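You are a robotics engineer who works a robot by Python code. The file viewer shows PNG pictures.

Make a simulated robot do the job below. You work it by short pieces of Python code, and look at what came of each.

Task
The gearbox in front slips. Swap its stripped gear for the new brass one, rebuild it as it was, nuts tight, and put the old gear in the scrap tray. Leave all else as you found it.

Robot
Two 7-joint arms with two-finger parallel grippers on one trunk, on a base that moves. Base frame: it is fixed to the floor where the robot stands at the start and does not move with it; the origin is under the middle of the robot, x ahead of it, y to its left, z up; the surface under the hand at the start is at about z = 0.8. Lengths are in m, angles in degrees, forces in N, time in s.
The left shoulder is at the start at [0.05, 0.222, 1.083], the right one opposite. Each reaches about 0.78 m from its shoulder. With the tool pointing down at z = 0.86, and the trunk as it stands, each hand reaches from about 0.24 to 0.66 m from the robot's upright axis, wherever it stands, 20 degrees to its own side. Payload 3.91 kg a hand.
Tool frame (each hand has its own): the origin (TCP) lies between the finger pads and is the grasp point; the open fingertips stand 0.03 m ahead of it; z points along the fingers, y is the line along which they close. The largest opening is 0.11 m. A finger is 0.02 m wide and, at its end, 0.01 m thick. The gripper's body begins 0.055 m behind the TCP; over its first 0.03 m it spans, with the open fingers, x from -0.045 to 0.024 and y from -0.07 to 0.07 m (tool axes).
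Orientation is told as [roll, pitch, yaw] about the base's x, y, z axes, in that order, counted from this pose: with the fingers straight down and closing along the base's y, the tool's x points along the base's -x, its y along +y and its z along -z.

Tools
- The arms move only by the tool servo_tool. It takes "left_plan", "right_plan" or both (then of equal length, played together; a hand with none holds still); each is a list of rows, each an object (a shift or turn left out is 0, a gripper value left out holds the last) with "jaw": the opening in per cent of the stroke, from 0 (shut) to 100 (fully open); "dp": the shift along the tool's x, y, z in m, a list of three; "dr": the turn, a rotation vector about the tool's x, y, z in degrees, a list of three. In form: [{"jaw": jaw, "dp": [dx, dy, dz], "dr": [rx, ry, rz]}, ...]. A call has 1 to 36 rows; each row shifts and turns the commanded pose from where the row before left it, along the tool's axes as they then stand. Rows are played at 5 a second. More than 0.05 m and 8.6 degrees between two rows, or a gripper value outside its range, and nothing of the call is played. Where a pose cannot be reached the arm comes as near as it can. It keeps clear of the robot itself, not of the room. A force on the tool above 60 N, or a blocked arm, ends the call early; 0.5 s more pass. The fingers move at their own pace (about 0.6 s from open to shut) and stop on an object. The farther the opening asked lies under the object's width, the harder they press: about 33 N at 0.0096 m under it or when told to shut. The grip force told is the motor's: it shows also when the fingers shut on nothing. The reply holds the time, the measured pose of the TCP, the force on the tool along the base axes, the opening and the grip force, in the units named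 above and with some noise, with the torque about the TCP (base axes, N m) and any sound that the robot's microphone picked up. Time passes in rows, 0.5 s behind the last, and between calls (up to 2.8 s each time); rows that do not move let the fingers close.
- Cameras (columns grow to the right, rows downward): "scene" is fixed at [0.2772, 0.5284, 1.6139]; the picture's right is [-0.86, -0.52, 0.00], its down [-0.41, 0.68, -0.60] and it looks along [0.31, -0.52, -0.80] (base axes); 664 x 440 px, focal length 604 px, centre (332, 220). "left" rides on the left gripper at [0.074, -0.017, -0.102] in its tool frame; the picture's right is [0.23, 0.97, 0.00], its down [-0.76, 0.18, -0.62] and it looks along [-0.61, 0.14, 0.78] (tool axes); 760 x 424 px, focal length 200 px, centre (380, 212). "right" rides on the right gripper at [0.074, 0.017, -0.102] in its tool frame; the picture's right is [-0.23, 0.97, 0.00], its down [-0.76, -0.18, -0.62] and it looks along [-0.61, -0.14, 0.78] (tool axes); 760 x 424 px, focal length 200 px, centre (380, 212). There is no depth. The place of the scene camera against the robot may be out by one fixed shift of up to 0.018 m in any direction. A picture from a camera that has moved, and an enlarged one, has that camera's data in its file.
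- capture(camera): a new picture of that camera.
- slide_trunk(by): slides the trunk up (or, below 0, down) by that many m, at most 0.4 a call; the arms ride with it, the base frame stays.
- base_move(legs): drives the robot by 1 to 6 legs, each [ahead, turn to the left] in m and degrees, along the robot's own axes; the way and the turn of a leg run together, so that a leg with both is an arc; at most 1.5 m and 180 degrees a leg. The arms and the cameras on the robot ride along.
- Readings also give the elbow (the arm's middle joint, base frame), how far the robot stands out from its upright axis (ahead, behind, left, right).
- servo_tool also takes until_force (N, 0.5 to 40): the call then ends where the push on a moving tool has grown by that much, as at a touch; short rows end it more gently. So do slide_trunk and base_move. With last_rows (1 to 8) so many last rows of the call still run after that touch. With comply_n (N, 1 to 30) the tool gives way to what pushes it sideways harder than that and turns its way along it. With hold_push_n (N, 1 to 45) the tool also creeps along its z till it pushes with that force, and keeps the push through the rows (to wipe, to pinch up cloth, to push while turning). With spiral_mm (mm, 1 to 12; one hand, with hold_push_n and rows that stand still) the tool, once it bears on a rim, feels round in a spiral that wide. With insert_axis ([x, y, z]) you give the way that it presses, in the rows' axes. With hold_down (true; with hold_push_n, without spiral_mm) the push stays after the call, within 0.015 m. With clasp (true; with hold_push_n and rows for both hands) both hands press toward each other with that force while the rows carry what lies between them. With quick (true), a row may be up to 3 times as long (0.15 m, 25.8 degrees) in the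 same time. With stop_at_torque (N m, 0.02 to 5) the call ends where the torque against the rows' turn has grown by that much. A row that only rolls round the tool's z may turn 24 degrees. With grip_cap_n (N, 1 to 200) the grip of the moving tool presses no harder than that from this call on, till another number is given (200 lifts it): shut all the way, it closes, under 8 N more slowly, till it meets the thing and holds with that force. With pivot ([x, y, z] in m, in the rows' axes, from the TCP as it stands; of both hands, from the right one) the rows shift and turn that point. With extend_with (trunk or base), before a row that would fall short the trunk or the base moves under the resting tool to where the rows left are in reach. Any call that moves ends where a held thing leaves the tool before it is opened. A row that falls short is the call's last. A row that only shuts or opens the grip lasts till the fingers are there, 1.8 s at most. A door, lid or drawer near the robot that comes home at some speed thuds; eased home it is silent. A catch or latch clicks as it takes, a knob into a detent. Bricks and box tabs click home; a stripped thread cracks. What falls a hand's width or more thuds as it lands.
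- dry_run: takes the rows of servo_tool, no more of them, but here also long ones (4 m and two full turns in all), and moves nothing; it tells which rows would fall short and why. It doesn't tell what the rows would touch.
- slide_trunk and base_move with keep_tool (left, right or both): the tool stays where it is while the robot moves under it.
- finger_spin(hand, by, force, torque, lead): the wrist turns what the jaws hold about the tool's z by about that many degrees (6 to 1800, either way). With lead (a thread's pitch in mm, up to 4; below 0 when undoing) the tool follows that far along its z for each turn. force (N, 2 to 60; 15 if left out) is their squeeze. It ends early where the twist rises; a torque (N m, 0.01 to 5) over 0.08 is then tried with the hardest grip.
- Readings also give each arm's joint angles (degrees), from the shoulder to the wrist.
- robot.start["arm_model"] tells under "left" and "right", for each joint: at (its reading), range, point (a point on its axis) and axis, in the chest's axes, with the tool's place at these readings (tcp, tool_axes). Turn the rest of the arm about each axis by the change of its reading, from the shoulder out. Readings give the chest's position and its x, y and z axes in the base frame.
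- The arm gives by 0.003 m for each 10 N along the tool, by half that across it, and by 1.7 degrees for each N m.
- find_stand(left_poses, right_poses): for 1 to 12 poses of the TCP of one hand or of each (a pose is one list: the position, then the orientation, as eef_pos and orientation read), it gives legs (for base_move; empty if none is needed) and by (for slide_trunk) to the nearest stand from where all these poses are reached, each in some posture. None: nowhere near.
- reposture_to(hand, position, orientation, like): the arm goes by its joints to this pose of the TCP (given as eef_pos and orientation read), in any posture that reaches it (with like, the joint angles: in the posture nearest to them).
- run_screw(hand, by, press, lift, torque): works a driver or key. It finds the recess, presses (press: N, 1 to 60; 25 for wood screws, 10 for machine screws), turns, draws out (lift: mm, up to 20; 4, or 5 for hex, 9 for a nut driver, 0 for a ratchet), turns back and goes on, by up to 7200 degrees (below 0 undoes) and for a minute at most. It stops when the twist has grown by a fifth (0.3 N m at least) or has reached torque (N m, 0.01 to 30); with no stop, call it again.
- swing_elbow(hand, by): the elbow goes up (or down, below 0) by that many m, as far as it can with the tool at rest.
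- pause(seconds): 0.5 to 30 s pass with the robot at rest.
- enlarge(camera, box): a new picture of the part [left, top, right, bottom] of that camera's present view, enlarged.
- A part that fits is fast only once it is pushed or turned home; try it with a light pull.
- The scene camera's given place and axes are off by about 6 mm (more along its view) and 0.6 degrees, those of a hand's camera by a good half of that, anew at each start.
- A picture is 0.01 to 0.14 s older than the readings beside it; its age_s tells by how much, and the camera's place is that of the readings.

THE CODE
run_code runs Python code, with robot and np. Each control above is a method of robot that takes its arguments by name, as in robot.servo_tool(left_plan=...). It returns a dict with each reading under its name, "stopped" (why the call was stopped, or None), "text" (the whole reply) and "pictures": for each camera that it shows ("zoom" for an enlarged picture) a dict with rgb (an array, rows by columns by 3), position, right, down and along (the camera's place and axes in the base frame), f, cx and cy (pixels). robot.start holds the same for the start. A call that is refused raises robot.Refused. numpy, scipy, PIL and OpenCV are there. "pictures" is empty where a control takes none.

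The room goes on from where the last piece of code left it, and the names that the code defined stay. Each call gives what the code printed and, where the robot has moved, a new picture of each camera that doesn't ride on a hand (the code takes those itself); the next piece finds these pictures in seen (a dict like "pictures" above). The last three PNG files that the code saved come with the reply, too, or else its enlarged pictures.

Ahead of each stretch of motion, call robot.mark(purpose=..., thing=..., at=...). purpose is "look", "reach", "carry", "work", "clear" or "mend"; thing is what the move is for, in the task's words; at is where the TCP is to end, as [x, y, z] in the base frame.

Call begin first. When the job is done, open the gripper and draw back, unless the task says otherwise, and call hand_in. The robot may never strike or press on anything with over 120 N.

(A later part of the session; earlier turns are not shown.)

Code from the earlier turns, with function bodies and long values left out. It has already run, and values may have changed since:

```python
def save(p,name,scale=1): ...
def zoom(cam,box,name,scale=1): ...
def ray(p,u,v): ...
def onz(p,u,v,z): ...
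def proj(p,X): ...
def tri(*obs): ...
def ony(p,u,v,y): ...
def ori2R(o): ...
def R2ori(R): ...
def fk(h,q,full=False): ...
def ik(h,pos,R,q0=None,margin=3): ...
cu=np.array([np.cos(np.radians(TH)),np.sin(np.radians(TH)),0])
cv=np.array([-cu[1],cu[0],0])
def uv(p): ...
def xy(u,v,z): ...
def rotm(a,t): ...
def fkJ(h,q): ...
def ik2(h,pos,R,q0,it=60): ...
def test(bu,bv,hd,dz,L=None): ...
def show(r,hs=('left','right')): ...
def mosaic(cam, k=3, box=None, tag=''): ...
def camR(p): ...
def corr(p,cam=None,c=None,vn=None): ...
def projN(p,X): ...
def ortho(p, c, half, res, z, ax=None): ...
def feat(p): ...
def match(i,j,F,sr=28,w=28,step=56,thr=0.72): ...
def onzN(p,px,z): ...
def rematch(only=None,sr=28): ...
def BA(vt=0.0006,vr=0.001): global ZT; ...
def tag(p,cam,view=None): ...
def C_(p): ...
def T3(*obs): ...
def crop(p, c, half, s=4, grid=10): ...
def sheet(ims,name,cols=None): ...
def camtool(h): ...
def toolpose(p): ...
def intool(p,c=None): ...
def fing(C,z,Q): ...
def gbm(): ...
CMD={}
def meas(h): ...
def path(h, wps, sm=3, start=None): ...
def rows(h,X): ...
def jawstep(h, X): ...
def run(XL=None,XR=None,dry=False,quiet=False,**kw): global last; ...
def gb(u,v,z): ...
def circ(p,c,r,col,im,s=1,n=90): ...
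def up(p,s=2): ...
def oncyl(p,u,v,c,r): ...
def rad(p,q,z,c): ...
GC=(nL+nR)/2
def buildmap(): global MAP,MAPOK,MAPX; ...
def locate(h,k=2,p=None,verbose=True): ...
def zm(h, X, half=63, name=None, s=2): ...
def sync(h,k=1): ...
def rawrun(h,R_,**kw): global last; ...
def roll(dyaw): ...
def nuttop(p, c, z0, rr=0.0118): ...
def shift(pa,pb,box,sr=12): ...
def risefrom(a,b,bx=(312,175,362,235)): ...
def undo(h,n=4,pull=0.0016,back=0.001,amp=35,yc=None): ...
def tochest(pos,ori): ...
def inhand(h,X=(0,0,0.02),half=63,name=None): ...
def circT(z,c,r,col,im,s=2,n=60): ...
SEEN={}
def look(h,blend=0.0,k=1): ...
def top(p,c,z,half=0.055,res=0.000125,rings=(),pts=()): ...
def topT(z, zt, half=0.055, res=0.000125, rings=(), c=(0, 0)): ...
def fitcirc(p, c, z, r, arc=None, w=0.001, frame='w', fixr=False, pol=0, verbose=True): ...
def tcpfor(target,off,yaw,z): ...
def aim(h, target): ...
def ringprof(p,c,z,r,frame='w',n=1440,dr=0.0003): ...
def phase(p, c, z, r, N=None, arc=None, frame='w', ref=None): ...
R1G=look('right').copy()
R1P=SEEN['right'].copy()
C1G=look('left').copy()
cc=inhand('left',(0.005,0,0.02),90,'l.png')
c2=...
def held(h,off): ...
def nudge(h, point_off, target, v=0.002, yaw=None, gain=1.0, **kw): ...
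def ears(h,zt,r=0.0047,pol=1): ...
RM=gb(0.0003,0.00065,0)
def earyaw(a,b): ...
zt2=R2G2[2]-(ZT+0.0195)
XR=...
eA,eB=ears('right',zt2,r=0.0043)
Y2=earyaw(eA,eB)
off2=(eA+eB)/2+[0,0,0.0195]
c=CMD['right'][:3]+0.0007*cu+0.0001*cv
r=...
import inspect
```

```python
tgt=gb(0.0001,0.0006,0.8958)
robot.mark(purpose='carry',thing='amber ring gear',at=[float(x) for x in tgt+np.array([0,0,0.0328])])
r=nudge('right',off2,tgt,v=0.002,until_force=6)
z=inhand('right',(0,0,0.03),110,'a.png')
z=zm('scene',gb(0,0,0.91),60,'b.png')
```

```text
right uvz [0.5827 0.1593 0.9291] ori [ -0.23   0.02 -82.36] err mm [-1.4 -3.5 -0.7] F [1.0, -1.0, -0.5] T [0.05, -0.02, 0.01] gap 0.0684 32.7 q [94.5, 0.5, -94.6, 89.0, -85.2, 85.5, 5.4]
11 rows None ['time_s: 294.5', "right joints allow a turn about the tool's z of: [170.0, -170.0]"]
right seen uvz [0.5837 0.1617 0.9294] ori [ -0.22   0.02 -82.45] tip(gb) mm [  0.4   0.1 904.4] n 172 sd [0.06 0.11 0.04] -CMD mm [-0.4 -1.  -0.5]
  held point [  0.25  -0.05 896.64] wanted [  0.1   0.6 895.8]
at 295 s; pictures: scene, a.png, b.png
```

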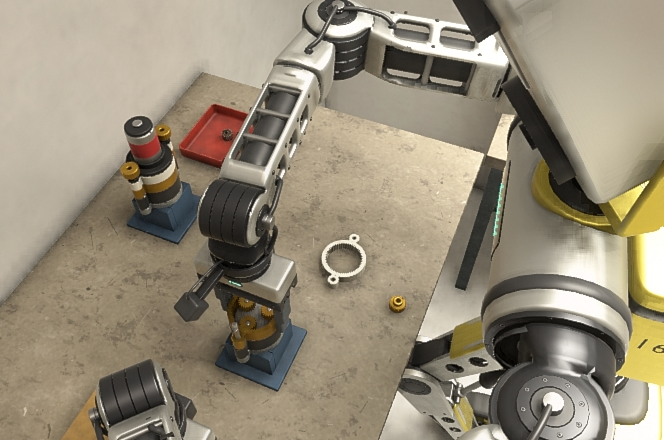

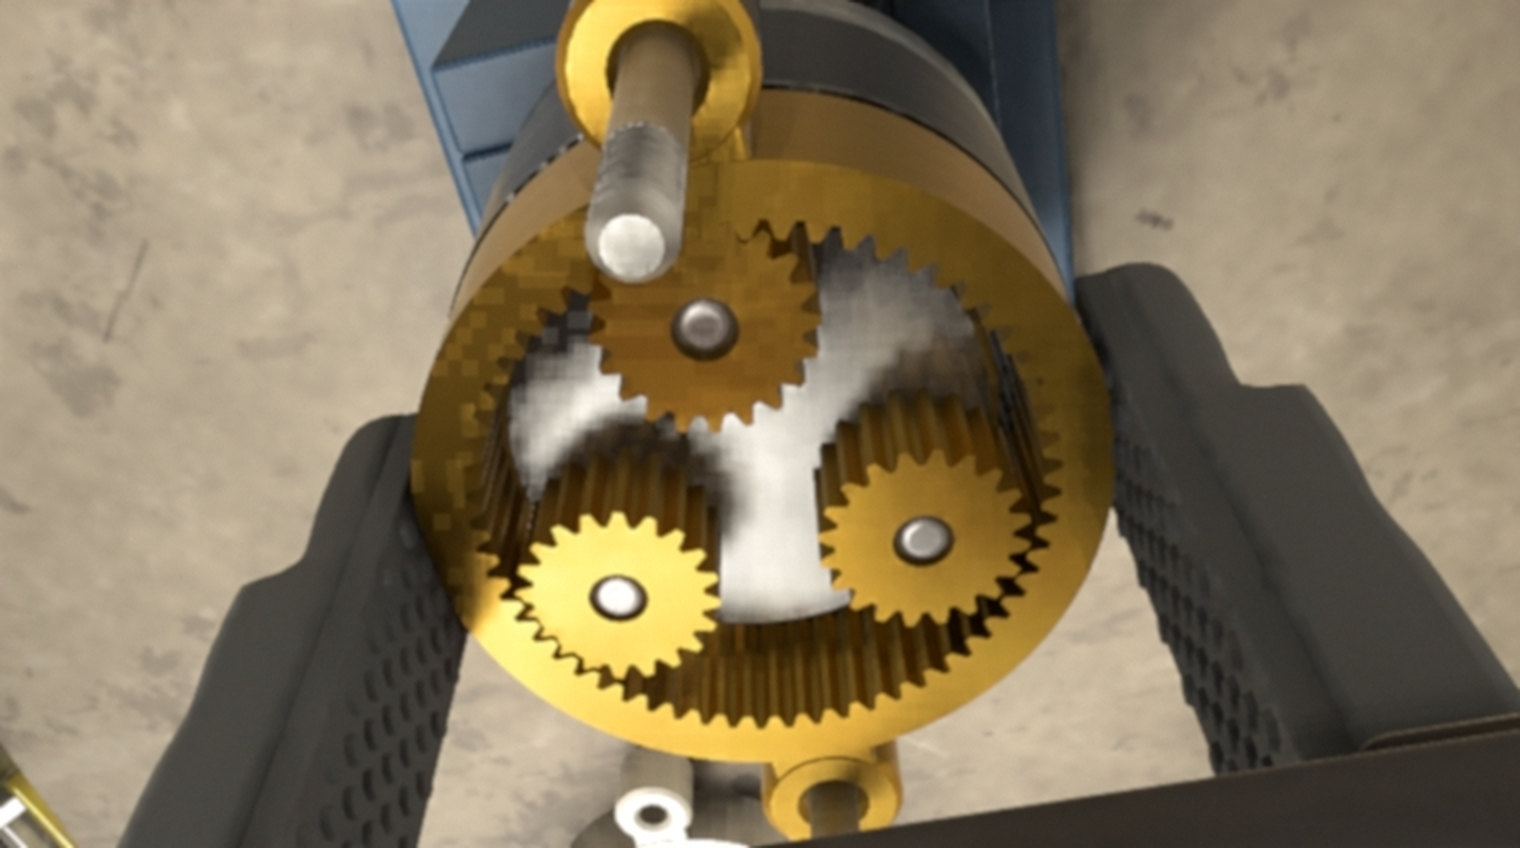

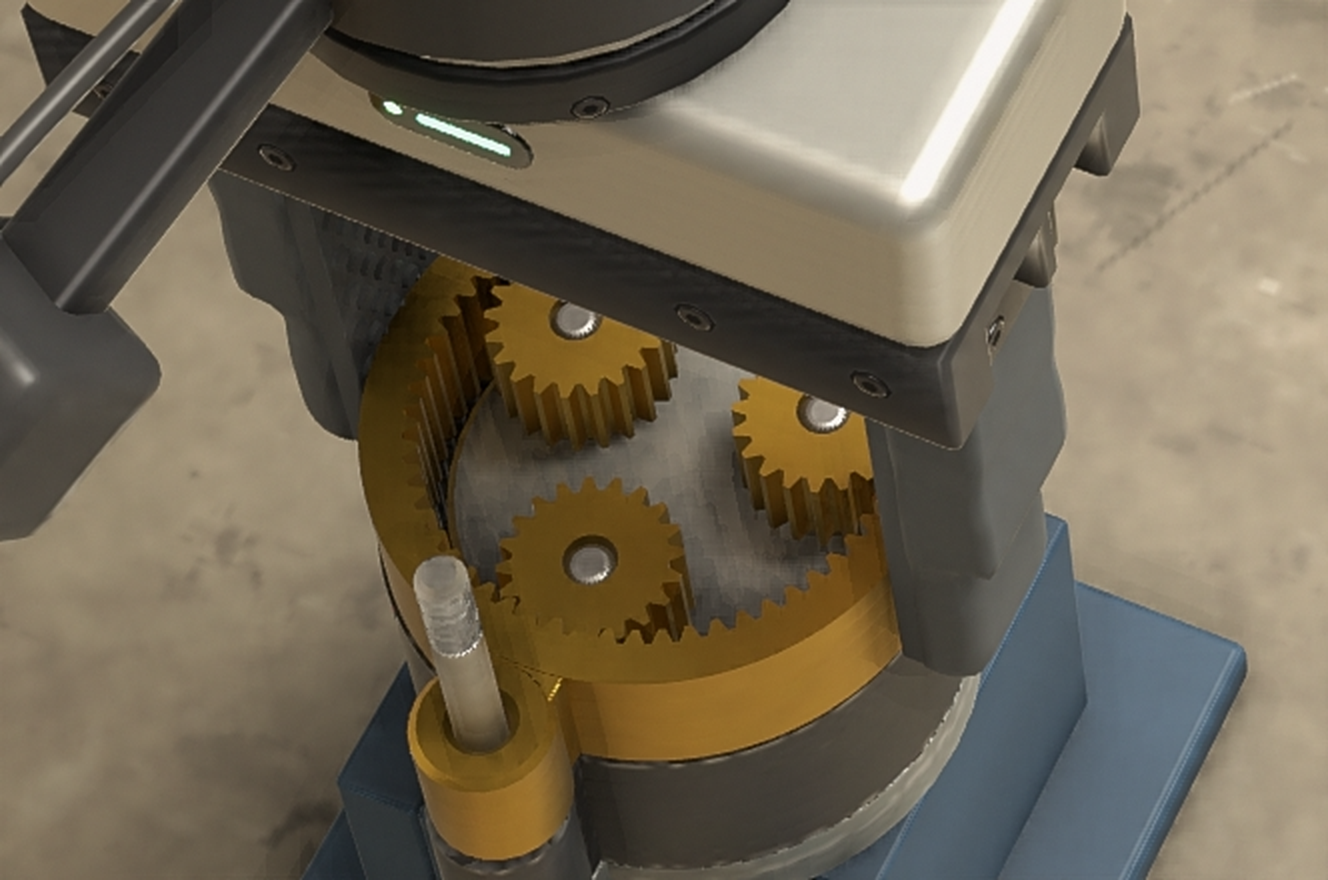

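```python
tgt=gb(0.0001,0.0004,0.8952)
r=nudge('right',off2,tgt,v=0.0007,until_force=5)
z=inhand('right',(0,0,0.03),110,'a.png')
```

```text
right uvz [0.5828 0.1596 0.9292] ori [ -0.25  -0.   -82.34] err mm [-1.2 -3.7  0.7] F [0.3, 0.2, -2.2] T [-0.01, -0.01, 0.0] gap 0.0684 33.0 q [94.5, 0.4, -94.6, 88.9, -85.2, 85.6, 5.3]
3 rows stopped in row 2 (right hand): the force on the tool changed by as much as was asked; the commanded pose now lies on the row's line, as far along as the tool got ['time_s: 295.4', "right joints allow a turn about the tool's z of: [170.0, -170.0]", "stopped in row 2 (right hand): the force on the tool changed by as much as was asked; the commanded pose now lies on the row's line, as far along as the tool got"]
right seen uvz [0.5838 0.162  0.9294] ori [ -0.21   0.04 -82.44] tip(gb) mm [  0.4   0.3 904.4] n 172 sd [0.06 0.11 0.04] -CMD mm [0.9 2.4 0.2]
  held point [  0.3    0.2  896.61] wanted [  0.1   0.4 895.2]
at 295 s; pictures: scene, a.png
```

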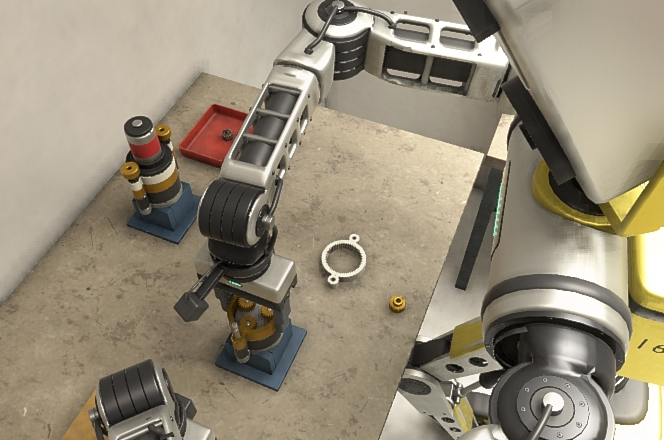

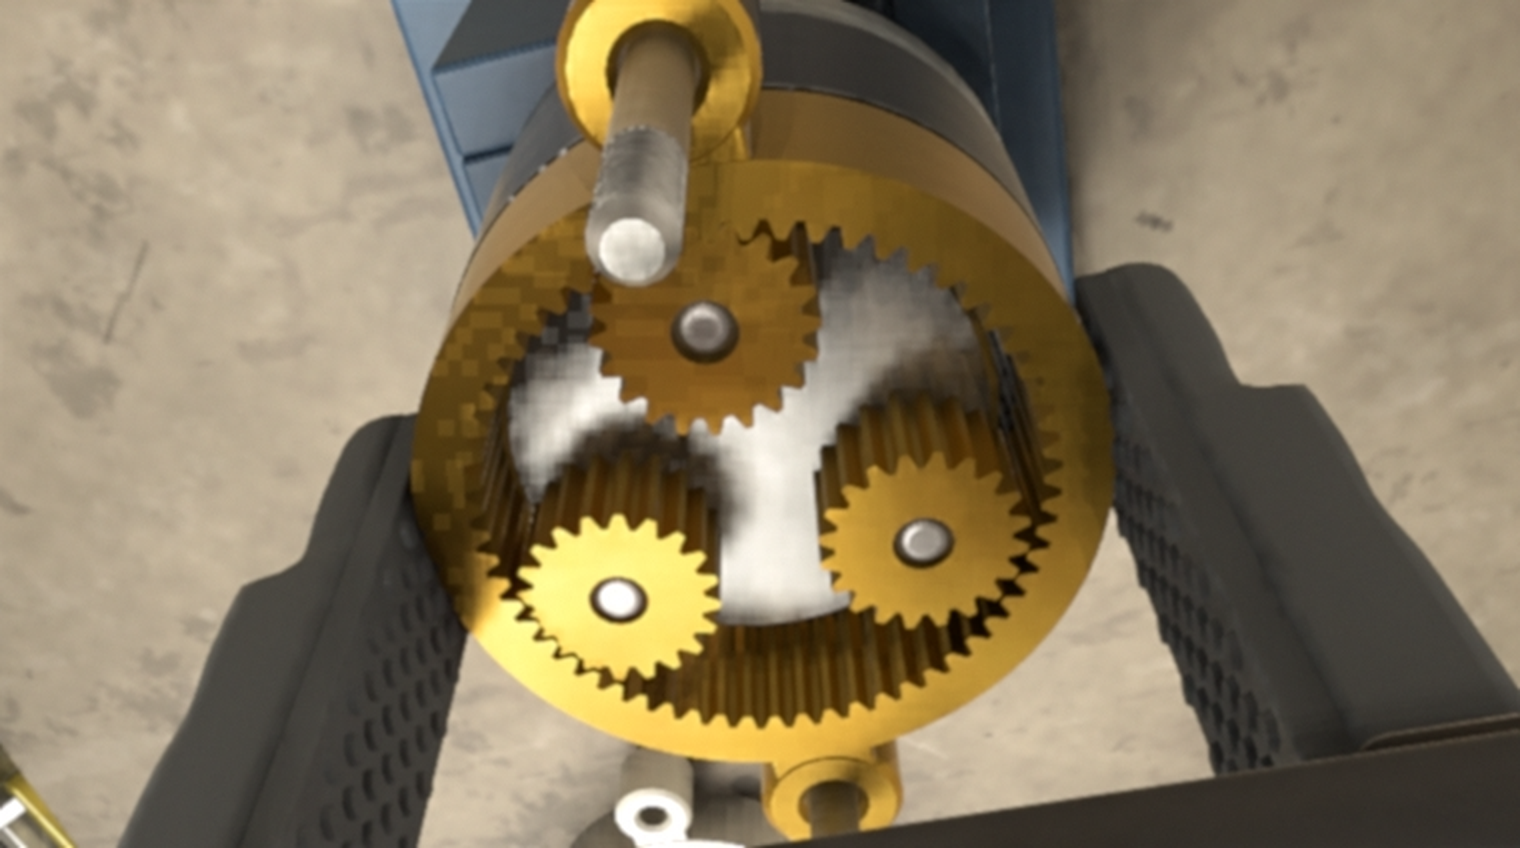

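```python
p0=CMD['right'][:3].copy()
robot.mark(purpose='clear',thing='amber ring gear',at=[float(x) for x in gb(0,-0.005,1.0)])
X=np.vstack([path('right',[(None,None,74,1)],sm=1)]*2+[path('right',[(p0+[0,0,0.03],None,74,0.012),(gb(0,-0.003,1.0),None,74,0.02)],sm=2)])
X[:,6]=74
r=run(XR=X)
look('right',1.0)
z=zm('right',gb(0,0,0.915),63,'a.png')
z2=zm('scene',gb(0,0,0.91),60,'b.png')
```

```text
right uvz [0.5837 0.159  1.0005] ori [ -0.02  -0.49 -82.3 ] err mm [0.4 0.4 0.5] F [-0.1, 0.3, 0.6] T [-0.01, 0.04, 0.0] gap 0.0815 0.2 q [101.1, 0.4, -88.6, 87.3, -79.0, 92.5, 4.5]
8 rows None ['time_s: 297.6', "right joints allow a turn about the tool's z of: [170.0, -170.0]"]
right seen uvz [0.5836 0.1604 0.9999] ori [  0.02  -0.38 -82.43] tip(gb) mm [  0.4  -1.4 974.9] n 235 sd [0.07 0.09 0.05] -CMD mm [ 0.4  1.7 -0.1]
at 298 s; pictures: scene, a.png, b.png
```

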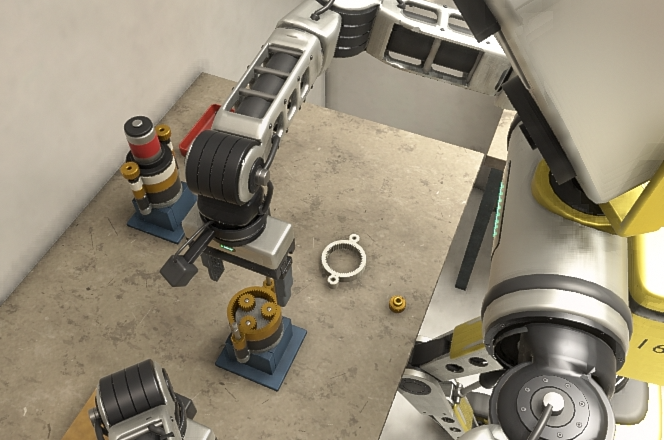

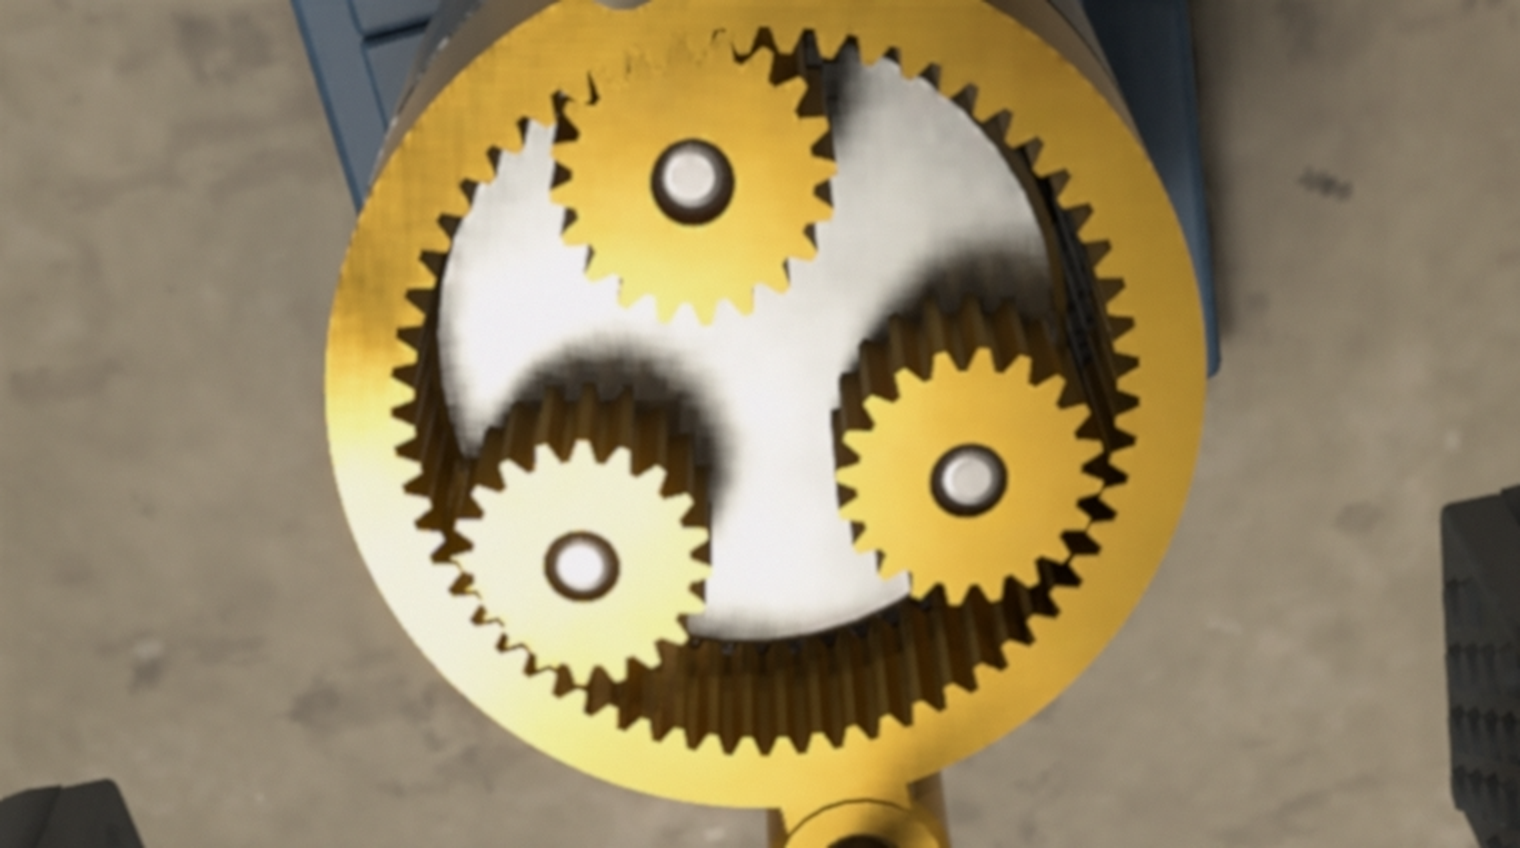

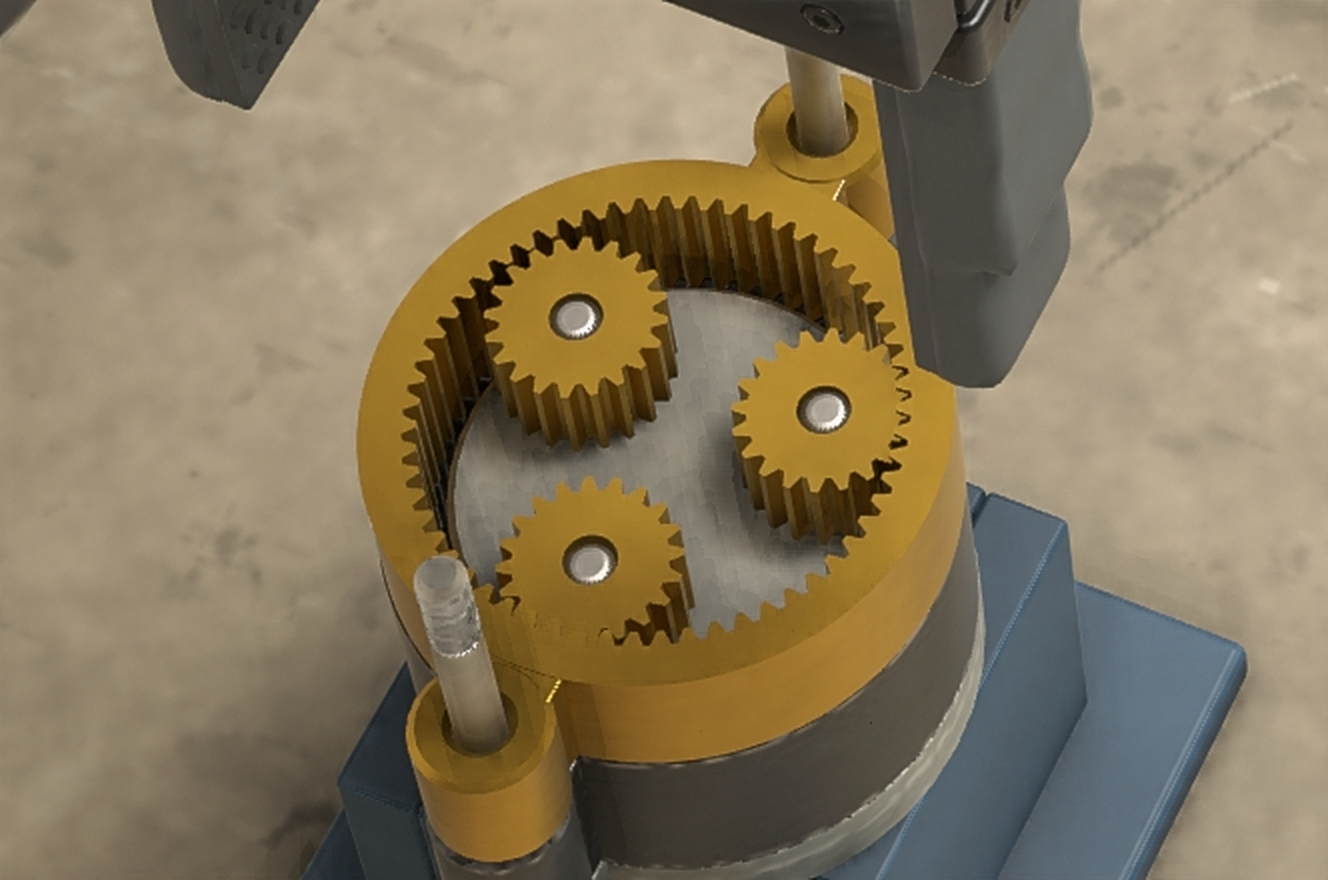

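```python
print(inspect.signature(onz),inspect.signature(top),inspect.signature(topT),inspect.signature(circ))
za=z
pts=[(693,182),(968,480),(582,566)]
cs=[]
for px in pts:
    P=onz(corr(za),(px[0]/2,px[1]/2),0.9152)
    c,_=fitcirc(za,P,0.9152,0.0029,w=0.0006,pol=1);cs.append(c)
PC=np.mean(cs,0);print('planets centre',uv(PC-GC)*1e3,[np.linalg.norm(c-PC)*1e3 for c in cs])
c,rr=fitcirc(za,gb(0,0,0.9157),0.9157,0.0355,arc=[(150,250),(290,390)],w=0.0015)
c,rr=fitcirc(z2,gb(0,0,0.9157),0.9157,0.0355,arc=[(220,250),(290,390)],w=0.0015)
c2=inhand('left',(0.005,0,0.02),90,'a.png')
for b in [(375,105,430,160),(250,225,300,275),(420,260,470,310)]:print(shift(cc,c2,b))
print(C1G, uv(C1G[:3]), R1G, R1P)
```

```text
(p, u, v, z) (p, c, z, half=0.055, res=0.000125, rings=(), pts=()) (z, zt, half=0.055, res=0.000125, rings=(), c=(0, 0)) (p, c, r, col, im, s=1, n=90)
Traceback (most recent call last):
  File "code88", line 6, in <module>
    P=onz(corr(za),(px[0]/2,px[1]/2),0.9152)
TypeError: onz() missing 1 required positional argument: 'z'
at 298 s; pictures: none, as the robot has not moved
```

```python
cs=[]
for px in pts:
    P=onz(corr(za),px[0]/2,px[1]/2,0.9152)
    c,_=fitcirc(za,P,0.9152,0.0029,w=0.0006,pol=1);cs.append(c)
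PC=np.mean(cs,0);print('planets centre',uv(PC-GC)*1e3,[np.linalg.norm(c-PC)*1e3 for c in cs])
c,rr=fitcirc(za,gb(0,0,0.9157),0.9157,0.0355,arc=[(150,250),(290,390)],w=0.0015)
c,rr=fitcirc(z2,gb(0,0,0.9157),0.9157,0.0355,arc=[(220,250),(290,390)],w=0.0015)
c2=inhand('left',(0.005,0,0.02),90,'a.png')
for b in [(375,105,430,160),(250,225,300,275),(420,260,470,310)]:print(shift(cc,c2,b))
print(C1G, uv(C1G[:3]), R1G, R1P)
topT(c2,0.0272,0.04,0.0001,rings=((0.027,0.0042,0),)).save('b.png')
```

```text
circle [ -0.93  19.55 915.2 ] r 3.16 inl 0.98
circle [ 15.5   -8.36 915.2 ] r 3.15 inl 0.96
circle [-17.08  -8.5  915.2 ] r 3.14 inl 0.96
planets centre [ -0.8375   0.8983 915.2   ] [np.float64(18.651270075888192), np.float64(18.773348067208392), np.float64(18.76137120182638)]
circle [  0.34   0.1  915.7 ] r 34.98 inl 0.83
circle [  0.39   0.04 915.7 ] r 34.87 inl 0.69
[-0.07 -0.08  0.97]
[ 0.03 -0.    0.95]
[-0.02  0.    0.96]
[  0.5555   0.2361   0.9477  -0.0272  -0.0915 -82.3917] [0.5824 0.1586 0.9477] [  0.556    0.2407   0.9473   0.1758  -0.2019 -82.4106] [  0.5277   0.0518   0.8315   0.1278  -0.186  -82.396 ]
at 298 s; pictures: a.png, b.png
```

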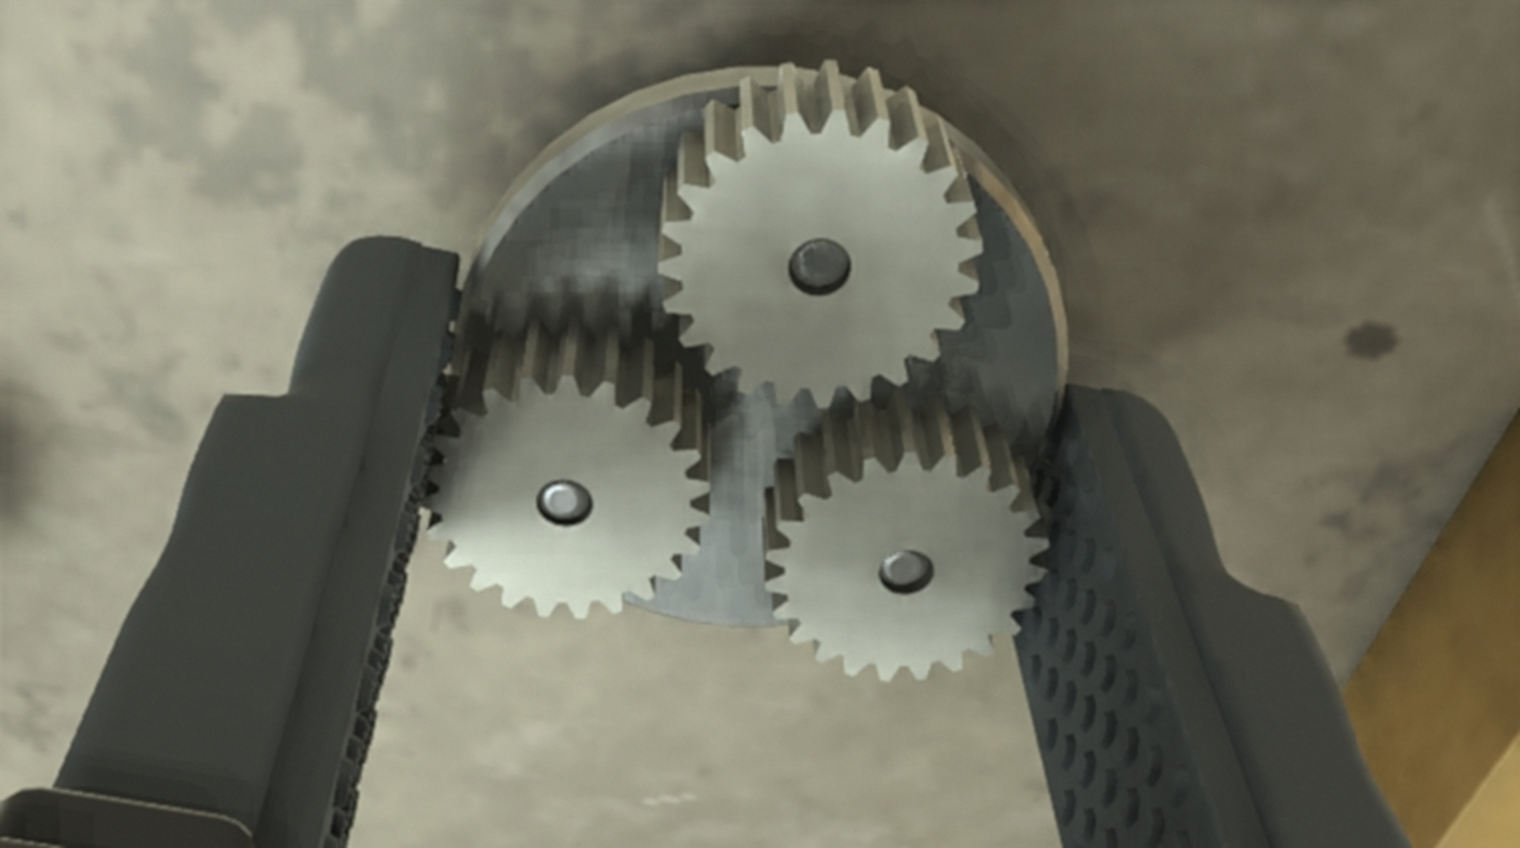

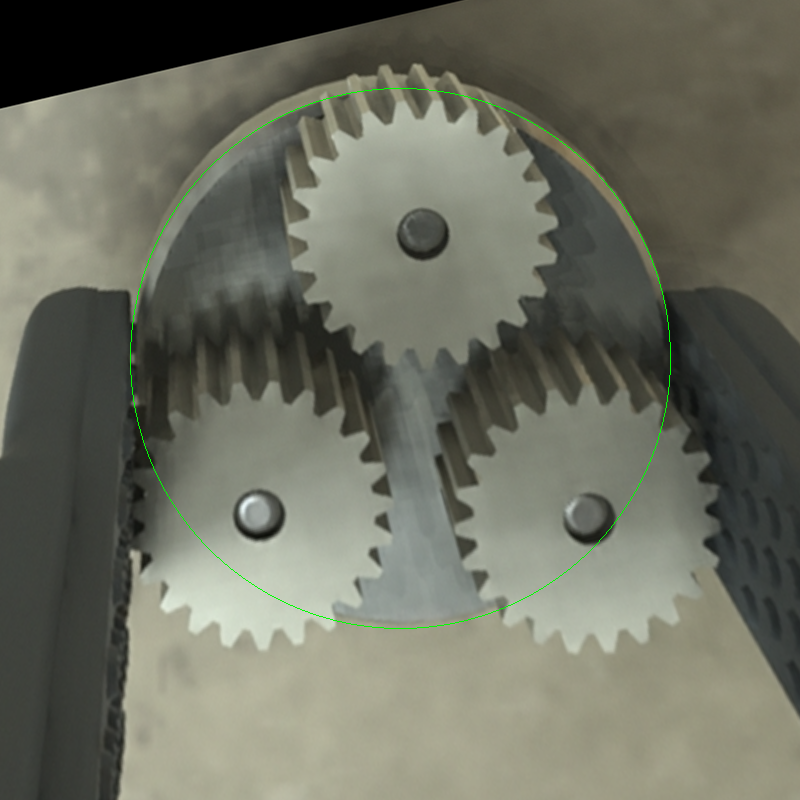

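```python
cd,rd=fitcirc(c2,(0.0042,0),0.0272,0.0265,arc=[(40,65),(295,335),(168,190)],w=0.0008,frame='t')
ps=[]
for px in [(820,266),(565,502),(906,571)]:
    o,d=ray(intool(c2),px[0]/2,px[1]/2);P=o+d*(0.0157-o[2])/d[2]
    c,_=fitcirc(c2,P,0.0157,0.0023,w=0.0005,frame='t',pol=1);ps.append(c)
pc=np.mean(ps,0);print(pc*1e3,[np.linalg.norm(c-pc)*1e3 for c in ps])
look('left',1.0)
offC=np.array([pc[0],pc[1],0.0457])
pL=tcpfor(PC,offC,-82.4,1.02);print(uv(pL-GC))
XR=path('right',[(xy(0.575,0.10,1.005),None,None,0.03),(xy(0.5298,-0.0203,0.93),-82.4,None,0.03),(xy(0.5298,-0.0203,0.875),-82.4,None,0.02)],sm=3)
XL=path('left',[(xy(0.599,0.350,0.90),None,None,0.012),(xy(0.595,0.335,1.0),None,None,0.022),(xy(0.59,0.29,1.025),None,None,0.022),(pL,-82.4,None,0.02)],sm=3)
print(len(XR),len(XL))
for i in range(max(len(XR),len(XL))):
    print(i,uv(XL[min(i,len(XL)-1),:3]),uv(XR[min(i,len(XR)-1),:3]))
run(XL=XL,XR=XR,dry=True)
```

```text
circle [ 4.6   0.22 27.2 ] r 26.7 inl 0.73
circle [21.87  0.09 15.7 ] r 2.37 inl 0.98
circle [ -3.69 -14.83  15.7 ] r 2.36 inl 0.92
circle [-4.01 15.24 15.7 ] r 2.38 inl 0.75
[ 4.7221  0.1665 15.7   ] [np.float64(17.148356105966645), np.float64(17.198163621355775), np.float64(17.421569281771273)]
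left seen uvz [0.5989 0.35   0.8551] ori [ -0.03  -0.16 -82.39] tip(gb) mm [ 15.6 188.3 830.1] n 109 sd [0.06 0.06 0.04] -CMD mm [-1.1  0.  -0.9]
[-0.001  -0.0038  1.02  ]
12 20
0 [0.5989 0.35   0.8589] [0.5822 0.1508 1.0007]
1 [0.5989 0.35   0.8666] [0.5795 0.1316 1.0023]
2 [0.5989 0.35   0.8782] [0.5739 0.1043 0.9996]
3 [0.5989 0.3499 0.8901] [0.5668 0.0787 0.9911]
4 [0.5986 0.3487 0.9051] [0.5581 0.0549 0.9769]
5 [0.5981 0.3465 0.9232] [0.5492 0.0313 0.9621]
6 [0.5972 0.3434 0.9441] [0.5403 0.0076 0.9474]
7 [0.5964 0.3402 0.965 ] [ 0.5338 -0.0096  0.9314]
8 [0.5954 0.3354 0.9848] [ 0.5303 -0.0189  0.9137]
9 [0.5941 0.3255 1.001 ] [ 0.5298 -0.0203  0.8945]
10 [0.5923 0.3105 1.0136] [ 0.5298 -0.0203  0.8815]
11 [0.5905 0.2919 1.0206] [ 0.5298 -0.0203  0.875 ]
12 [0.589  0.273  1.0239] [ 0.5298 -0.0203  0.875 ]
13 [0.5879 0.2538 1.0236] [ 0.5298 -0.0203  0.875 ]
14 [0.5867 0.2346 1.0229] [ 0.5298 -0.0203  0.875 ]
15 [0.5856 0.2154 1.0222] [ 0.5298 -0.0203  0.875 ]
16 [0.5845 0.1962 1.0215] [ 0.5298 -0.0203  0.875 ]
17 [0.5834 0.1771 1.0207] [ 0.5298 -0.0203  0.875 ]
18 [0.5826 0.1643 1.0202] [ 0.5298 -0.0203  0.875 ]
19 [0.5822 0.1579 1.02  ] [ 0.5298 -0.0203  0.875 ]
20 rows: every row is in reach
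at 298 s; pictures: scene
```

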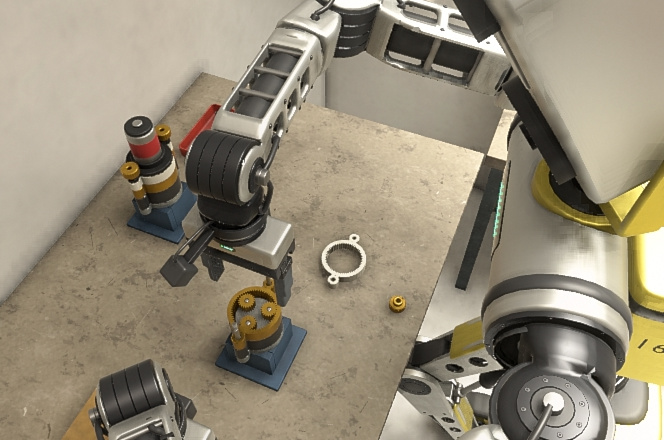

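```python
robot.mark(purpose='carry',thing='top planet carrier',at=[float(x) for x in pL])
r=run(XL=XL,XR=XR)
look('left',1.0);look('right',1.0)
c3=inhand('left',(0.005,0,0.02),90,'a.png')
for b in [(375,105,430,160),(250,225,300,275),(420,260,470,310)]:print(shift(cc,c3,b))
print(uv(held('left',offC)-GC)*1e3, uv(PC-GC)*1e3)
z2=zm('scene',gb(0,0,0.94),70,'b.png')
```

```text
left uvz [0.5829 0.1564 1.0194] ori [  0.02  -0.09 -82.33] err mm [ 0.7 -1.5 -0.6] F [0.5, -0.1, -0.6] T [-0.03, -0.01, 0.01] gap 0.0533 15.8 q [98.4, 30.5, -81.3, 110.6, 101.6, -99.3, -15.4]
right uvz [ 0.5286 -0.0218  0.8765] ori [ -0.15   0.18 -82.26] err mm [-1.2 -1.5  1.5] F [-1.0, 0.3, 0.1] T [0.0, -0.01, 0.0] gap 0.0815 0.1 q [89.1, 35.4, -100.9, 129.7, -97.8, 81.6, 12.2]
20 rows None ['time_s: 302.0', "left joints allow a turn about the tool's z of: [150.0, -190.0]", "right joints allow a turn about the tool's z of: [160.0, -180.0]"]
left seen uvz [0.5818 0.1578 1.0205] ori [ -0.03  -0.16 -82.35] tip(gb) mm [ -1.5  -3.9 995.5] n 331 sd [0.06 0.07 0.04] -CMD mm [-0.5 -0.   0.5]
right seen uvz [ 0.5285 -0.0206  0.8754] ori [ -0.08   0.18 -82.41] tip(gb) mm [ -54.8 -182.2  850.4] n 101 sd [0.08 0.1  0.06] -CMD mm [-1.3 -0.3  0.4]
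[-0.07  0.01  0.98]
[-0.07  0.15  0.99]
[-0.02  0.1   0.99]
[ -1.3295   0.7519 974.7688] [ -0.8375   0.8983 915.2   ]
at 302 s; pictures: scene, a.png, b.png
```

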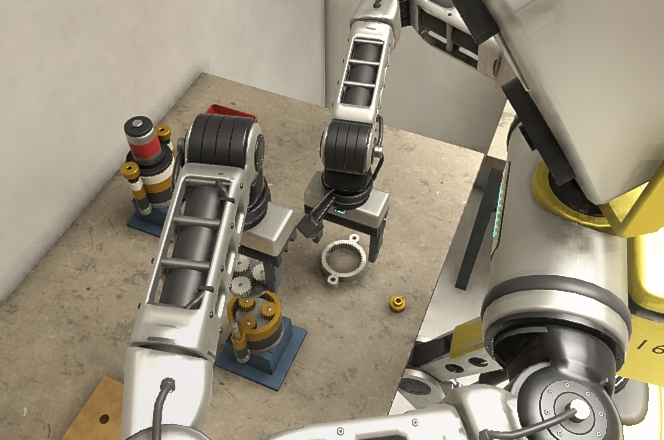

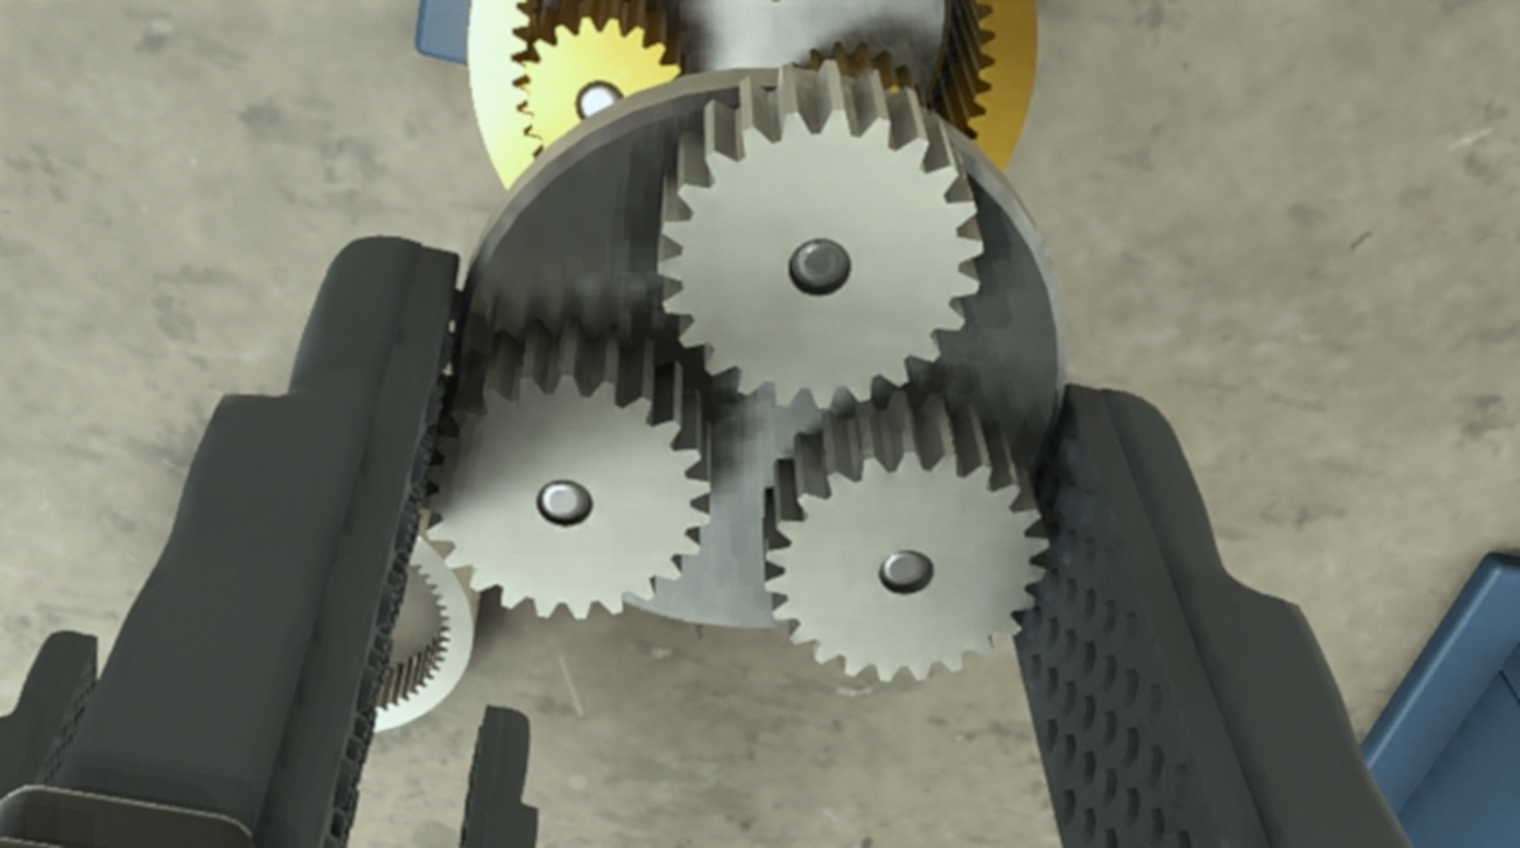

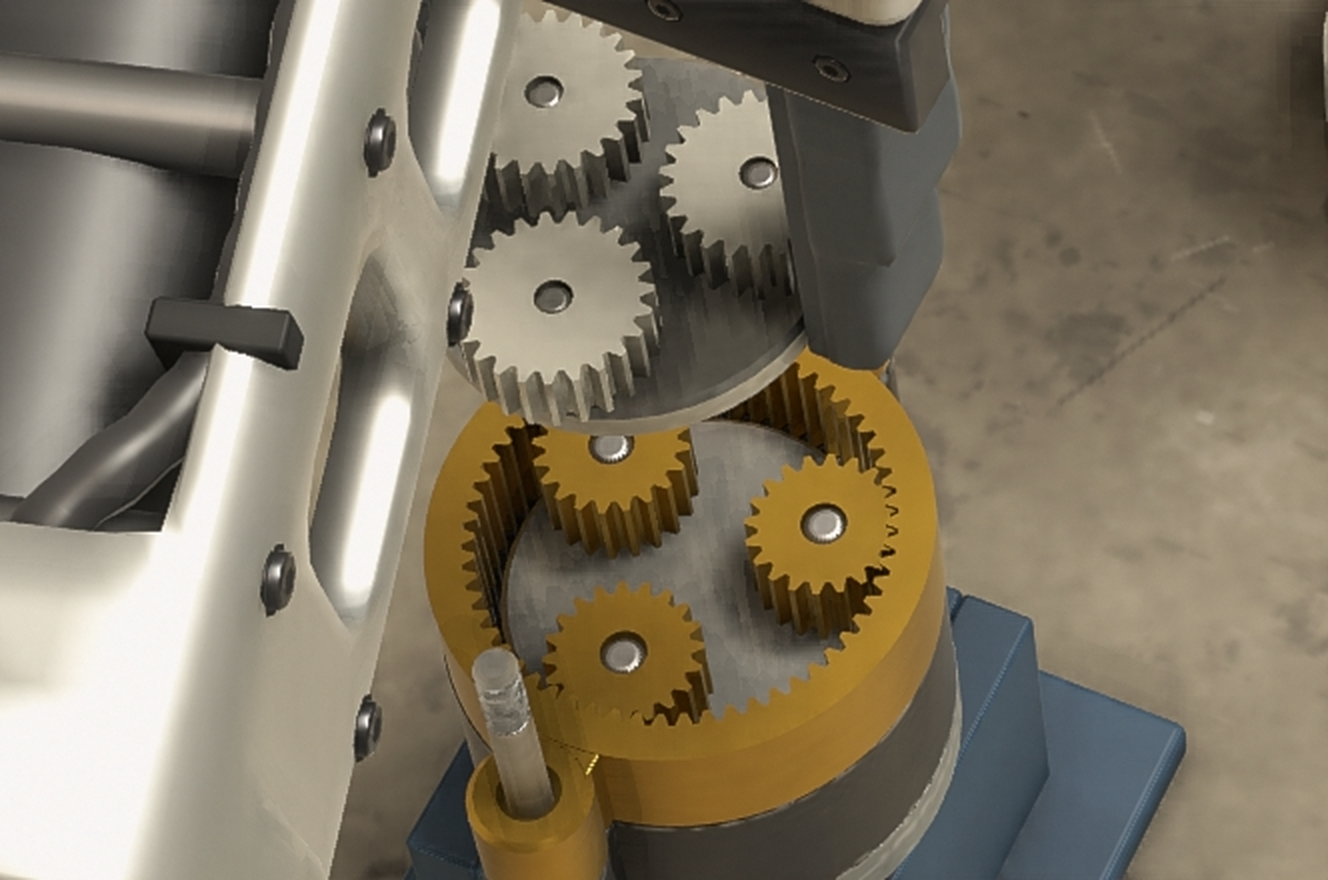

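```python
tC=gb(-0.00075,0.0010,0.9175)
robot.mark(purpose='carry',thing='top planet carrier',at=[float(x) for x in tcpfor(tC,offC,-82.4,0.9477)])
d=tC-held('left',offC)
r=run(XL=path('left',[(CMD['left'][:3]+d,None,None,0.01)],sm=2))
look('left',0)
print(uv(held('left',offC)-GC)*1e3)
c3=inhand('left',(0.005,0,0.02),90,'a.png')
for b in [(375,105,430,160),(250,225,300,275),(420,260,470,310)]:print(shift(cc,c3,b))
```

```text
left uvz [0.5844 0.157  0.9603] ori [  0.08  -0.09 -82.47] err mm [ 2.  -1.1 -2.9] F [0.3, -0.4, -1.6] T [-0.02, 0.0, -0.02] gap 0.0533 15.4 q [92.0, 31.4, -85.4, 113.0, 93.9, -94.3, -15.3]
7 rows None ['time_s: 303.7', "left joints allow a turn about the tool's z of: [150.0, -190.0]"]
left seen uvz [0.583  0.1585 0.9618] ori [ -0.05  -0.13 -82.42] tip(gb) mm [ -0.2  -3.2 936.8] n 300 sd [0.05 0.06 0.04] -CMD mm [ 0.7  0.5 -1.5]
[ -0.0724   1.476  916.0505]
[-0.06  0.11  0.99]
[-0.07  0.1   1.  ]
[-0.08  0.06  1.  ]
at 304 s; pictures: scene, a.png
```

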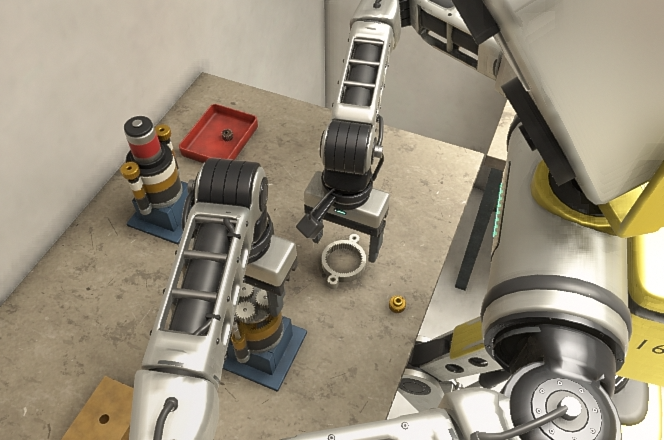

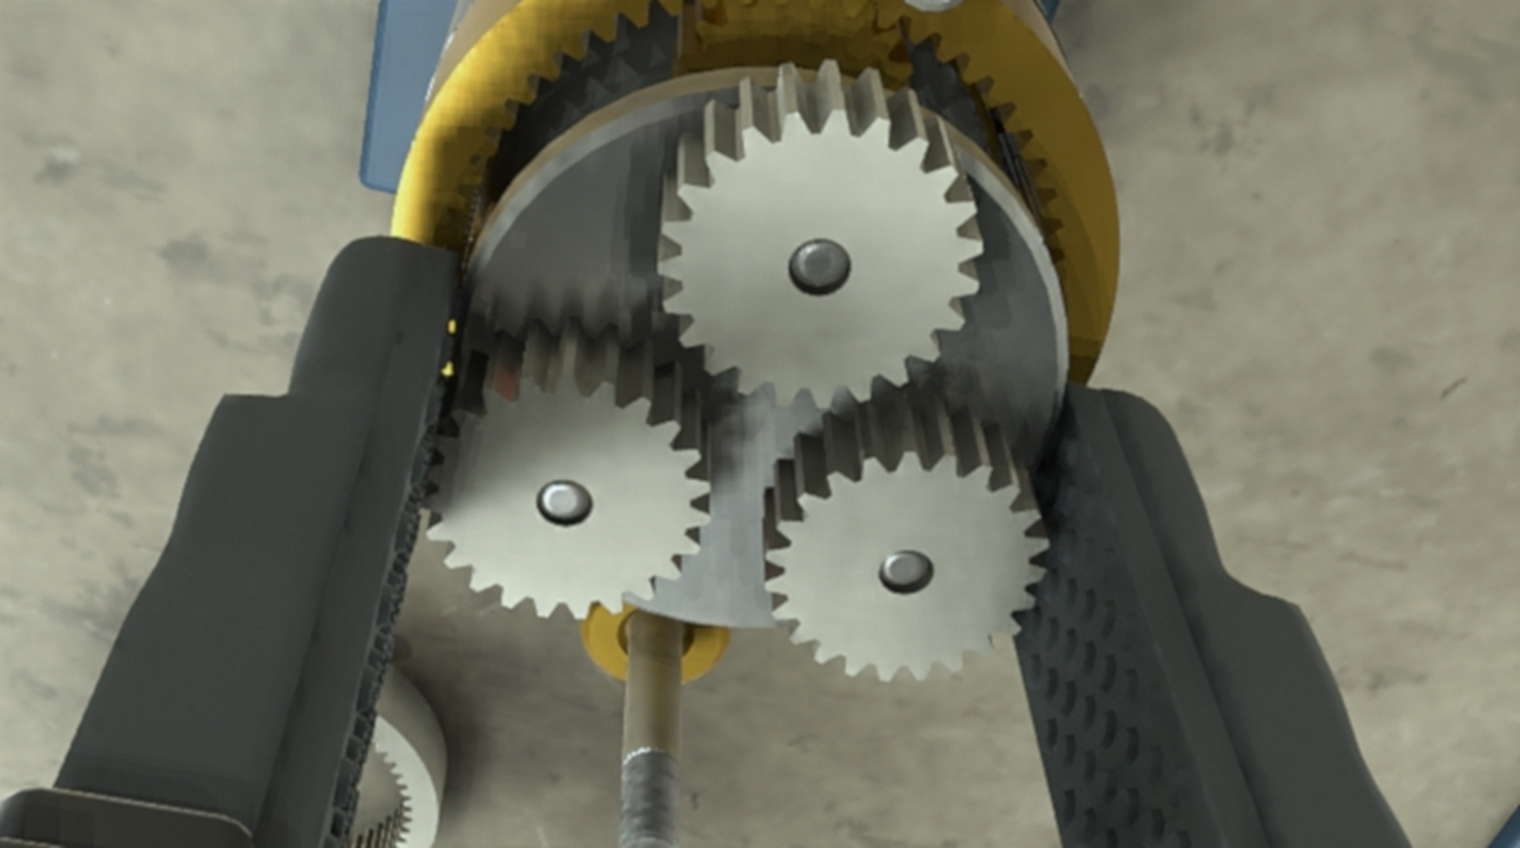

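```python
r=nudge('left',offC,gb(-0.00075,0.0010,0.9158),v=0.0008,until_force=3)
assert not r['stopped']
r=nudge('left',offC,gb(-0.00075,0.0010,0.9095),v=0.0012,until_force=3)
c3=inhand('left',(0.005,0,0.02),90,'a.png')
for b in [(375,105,430,160),(250,225,300,275),(420,260,470,310)]:print(shift(cc,c3,b))
```

```text
left uvz [0.5831 0.1578 0.9618] ori [  0.04  -0.19 -82.38] err mm [ 1.4  0.1 -1.2] F [0.1, 1.4, -1.2] T [-0.02, -0.01, 0.0] gap 0.0533 15.8 q [92.1, 31.4, -85.3, 113.2, 94.0, -94.4, -15.1]
2 rows None ['time_s: 304.3', "left joints allow a turn about the tool's z of: [150.0, -190.0]"]
left seen uvz [0.5822 0.1583 0.9624] ori [ -0.03  -0.16 -82.38] tip(gb) mm [ -1.1  -3.5 937.4] n 306 sd [0.04 0.06 0.04] -CMD mm [ 0.5  0.7 -0.5]
  held point [ -0.94   1.2  916.74] wanted [ -0.75   1.   915.8 ]
left uvz [0.5816 0.1577 0.9546] ori [ -0.06  -0.21 -82.25] err mm [-0.3  0.3 -1.2] F [0.4, -0.5, -0.7] T [0.04, -0.01, 0.02] gap 0.0533 16.1 q [91.2, 31.5, -86.4, 113.4, 92.7, -93.2, -15.1]
7 rows None ['time_s: 305.9', "left joints allow a turn about the tool's z of: [150.0, -190.0]"]
left seen uvz [0.5821 0.1581 0.9559] ori [ -0.05  -0.17 -82.39] tip(gb) mm [ -1.1  -3.7 930.9] n 293 sd [0.04 0.06 0.04] -CMD mm [0.3 0.6 0.2]
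  held point [ -0.97   0.96 910.17] wanted [ -0.75   1.   909.5 ]
[-0.03  0.11  0.99]
[-0.05  0.09  1.  ]
[-0.04  0.05  1.  ]
at 306 s; pictures: scene, a.png
```

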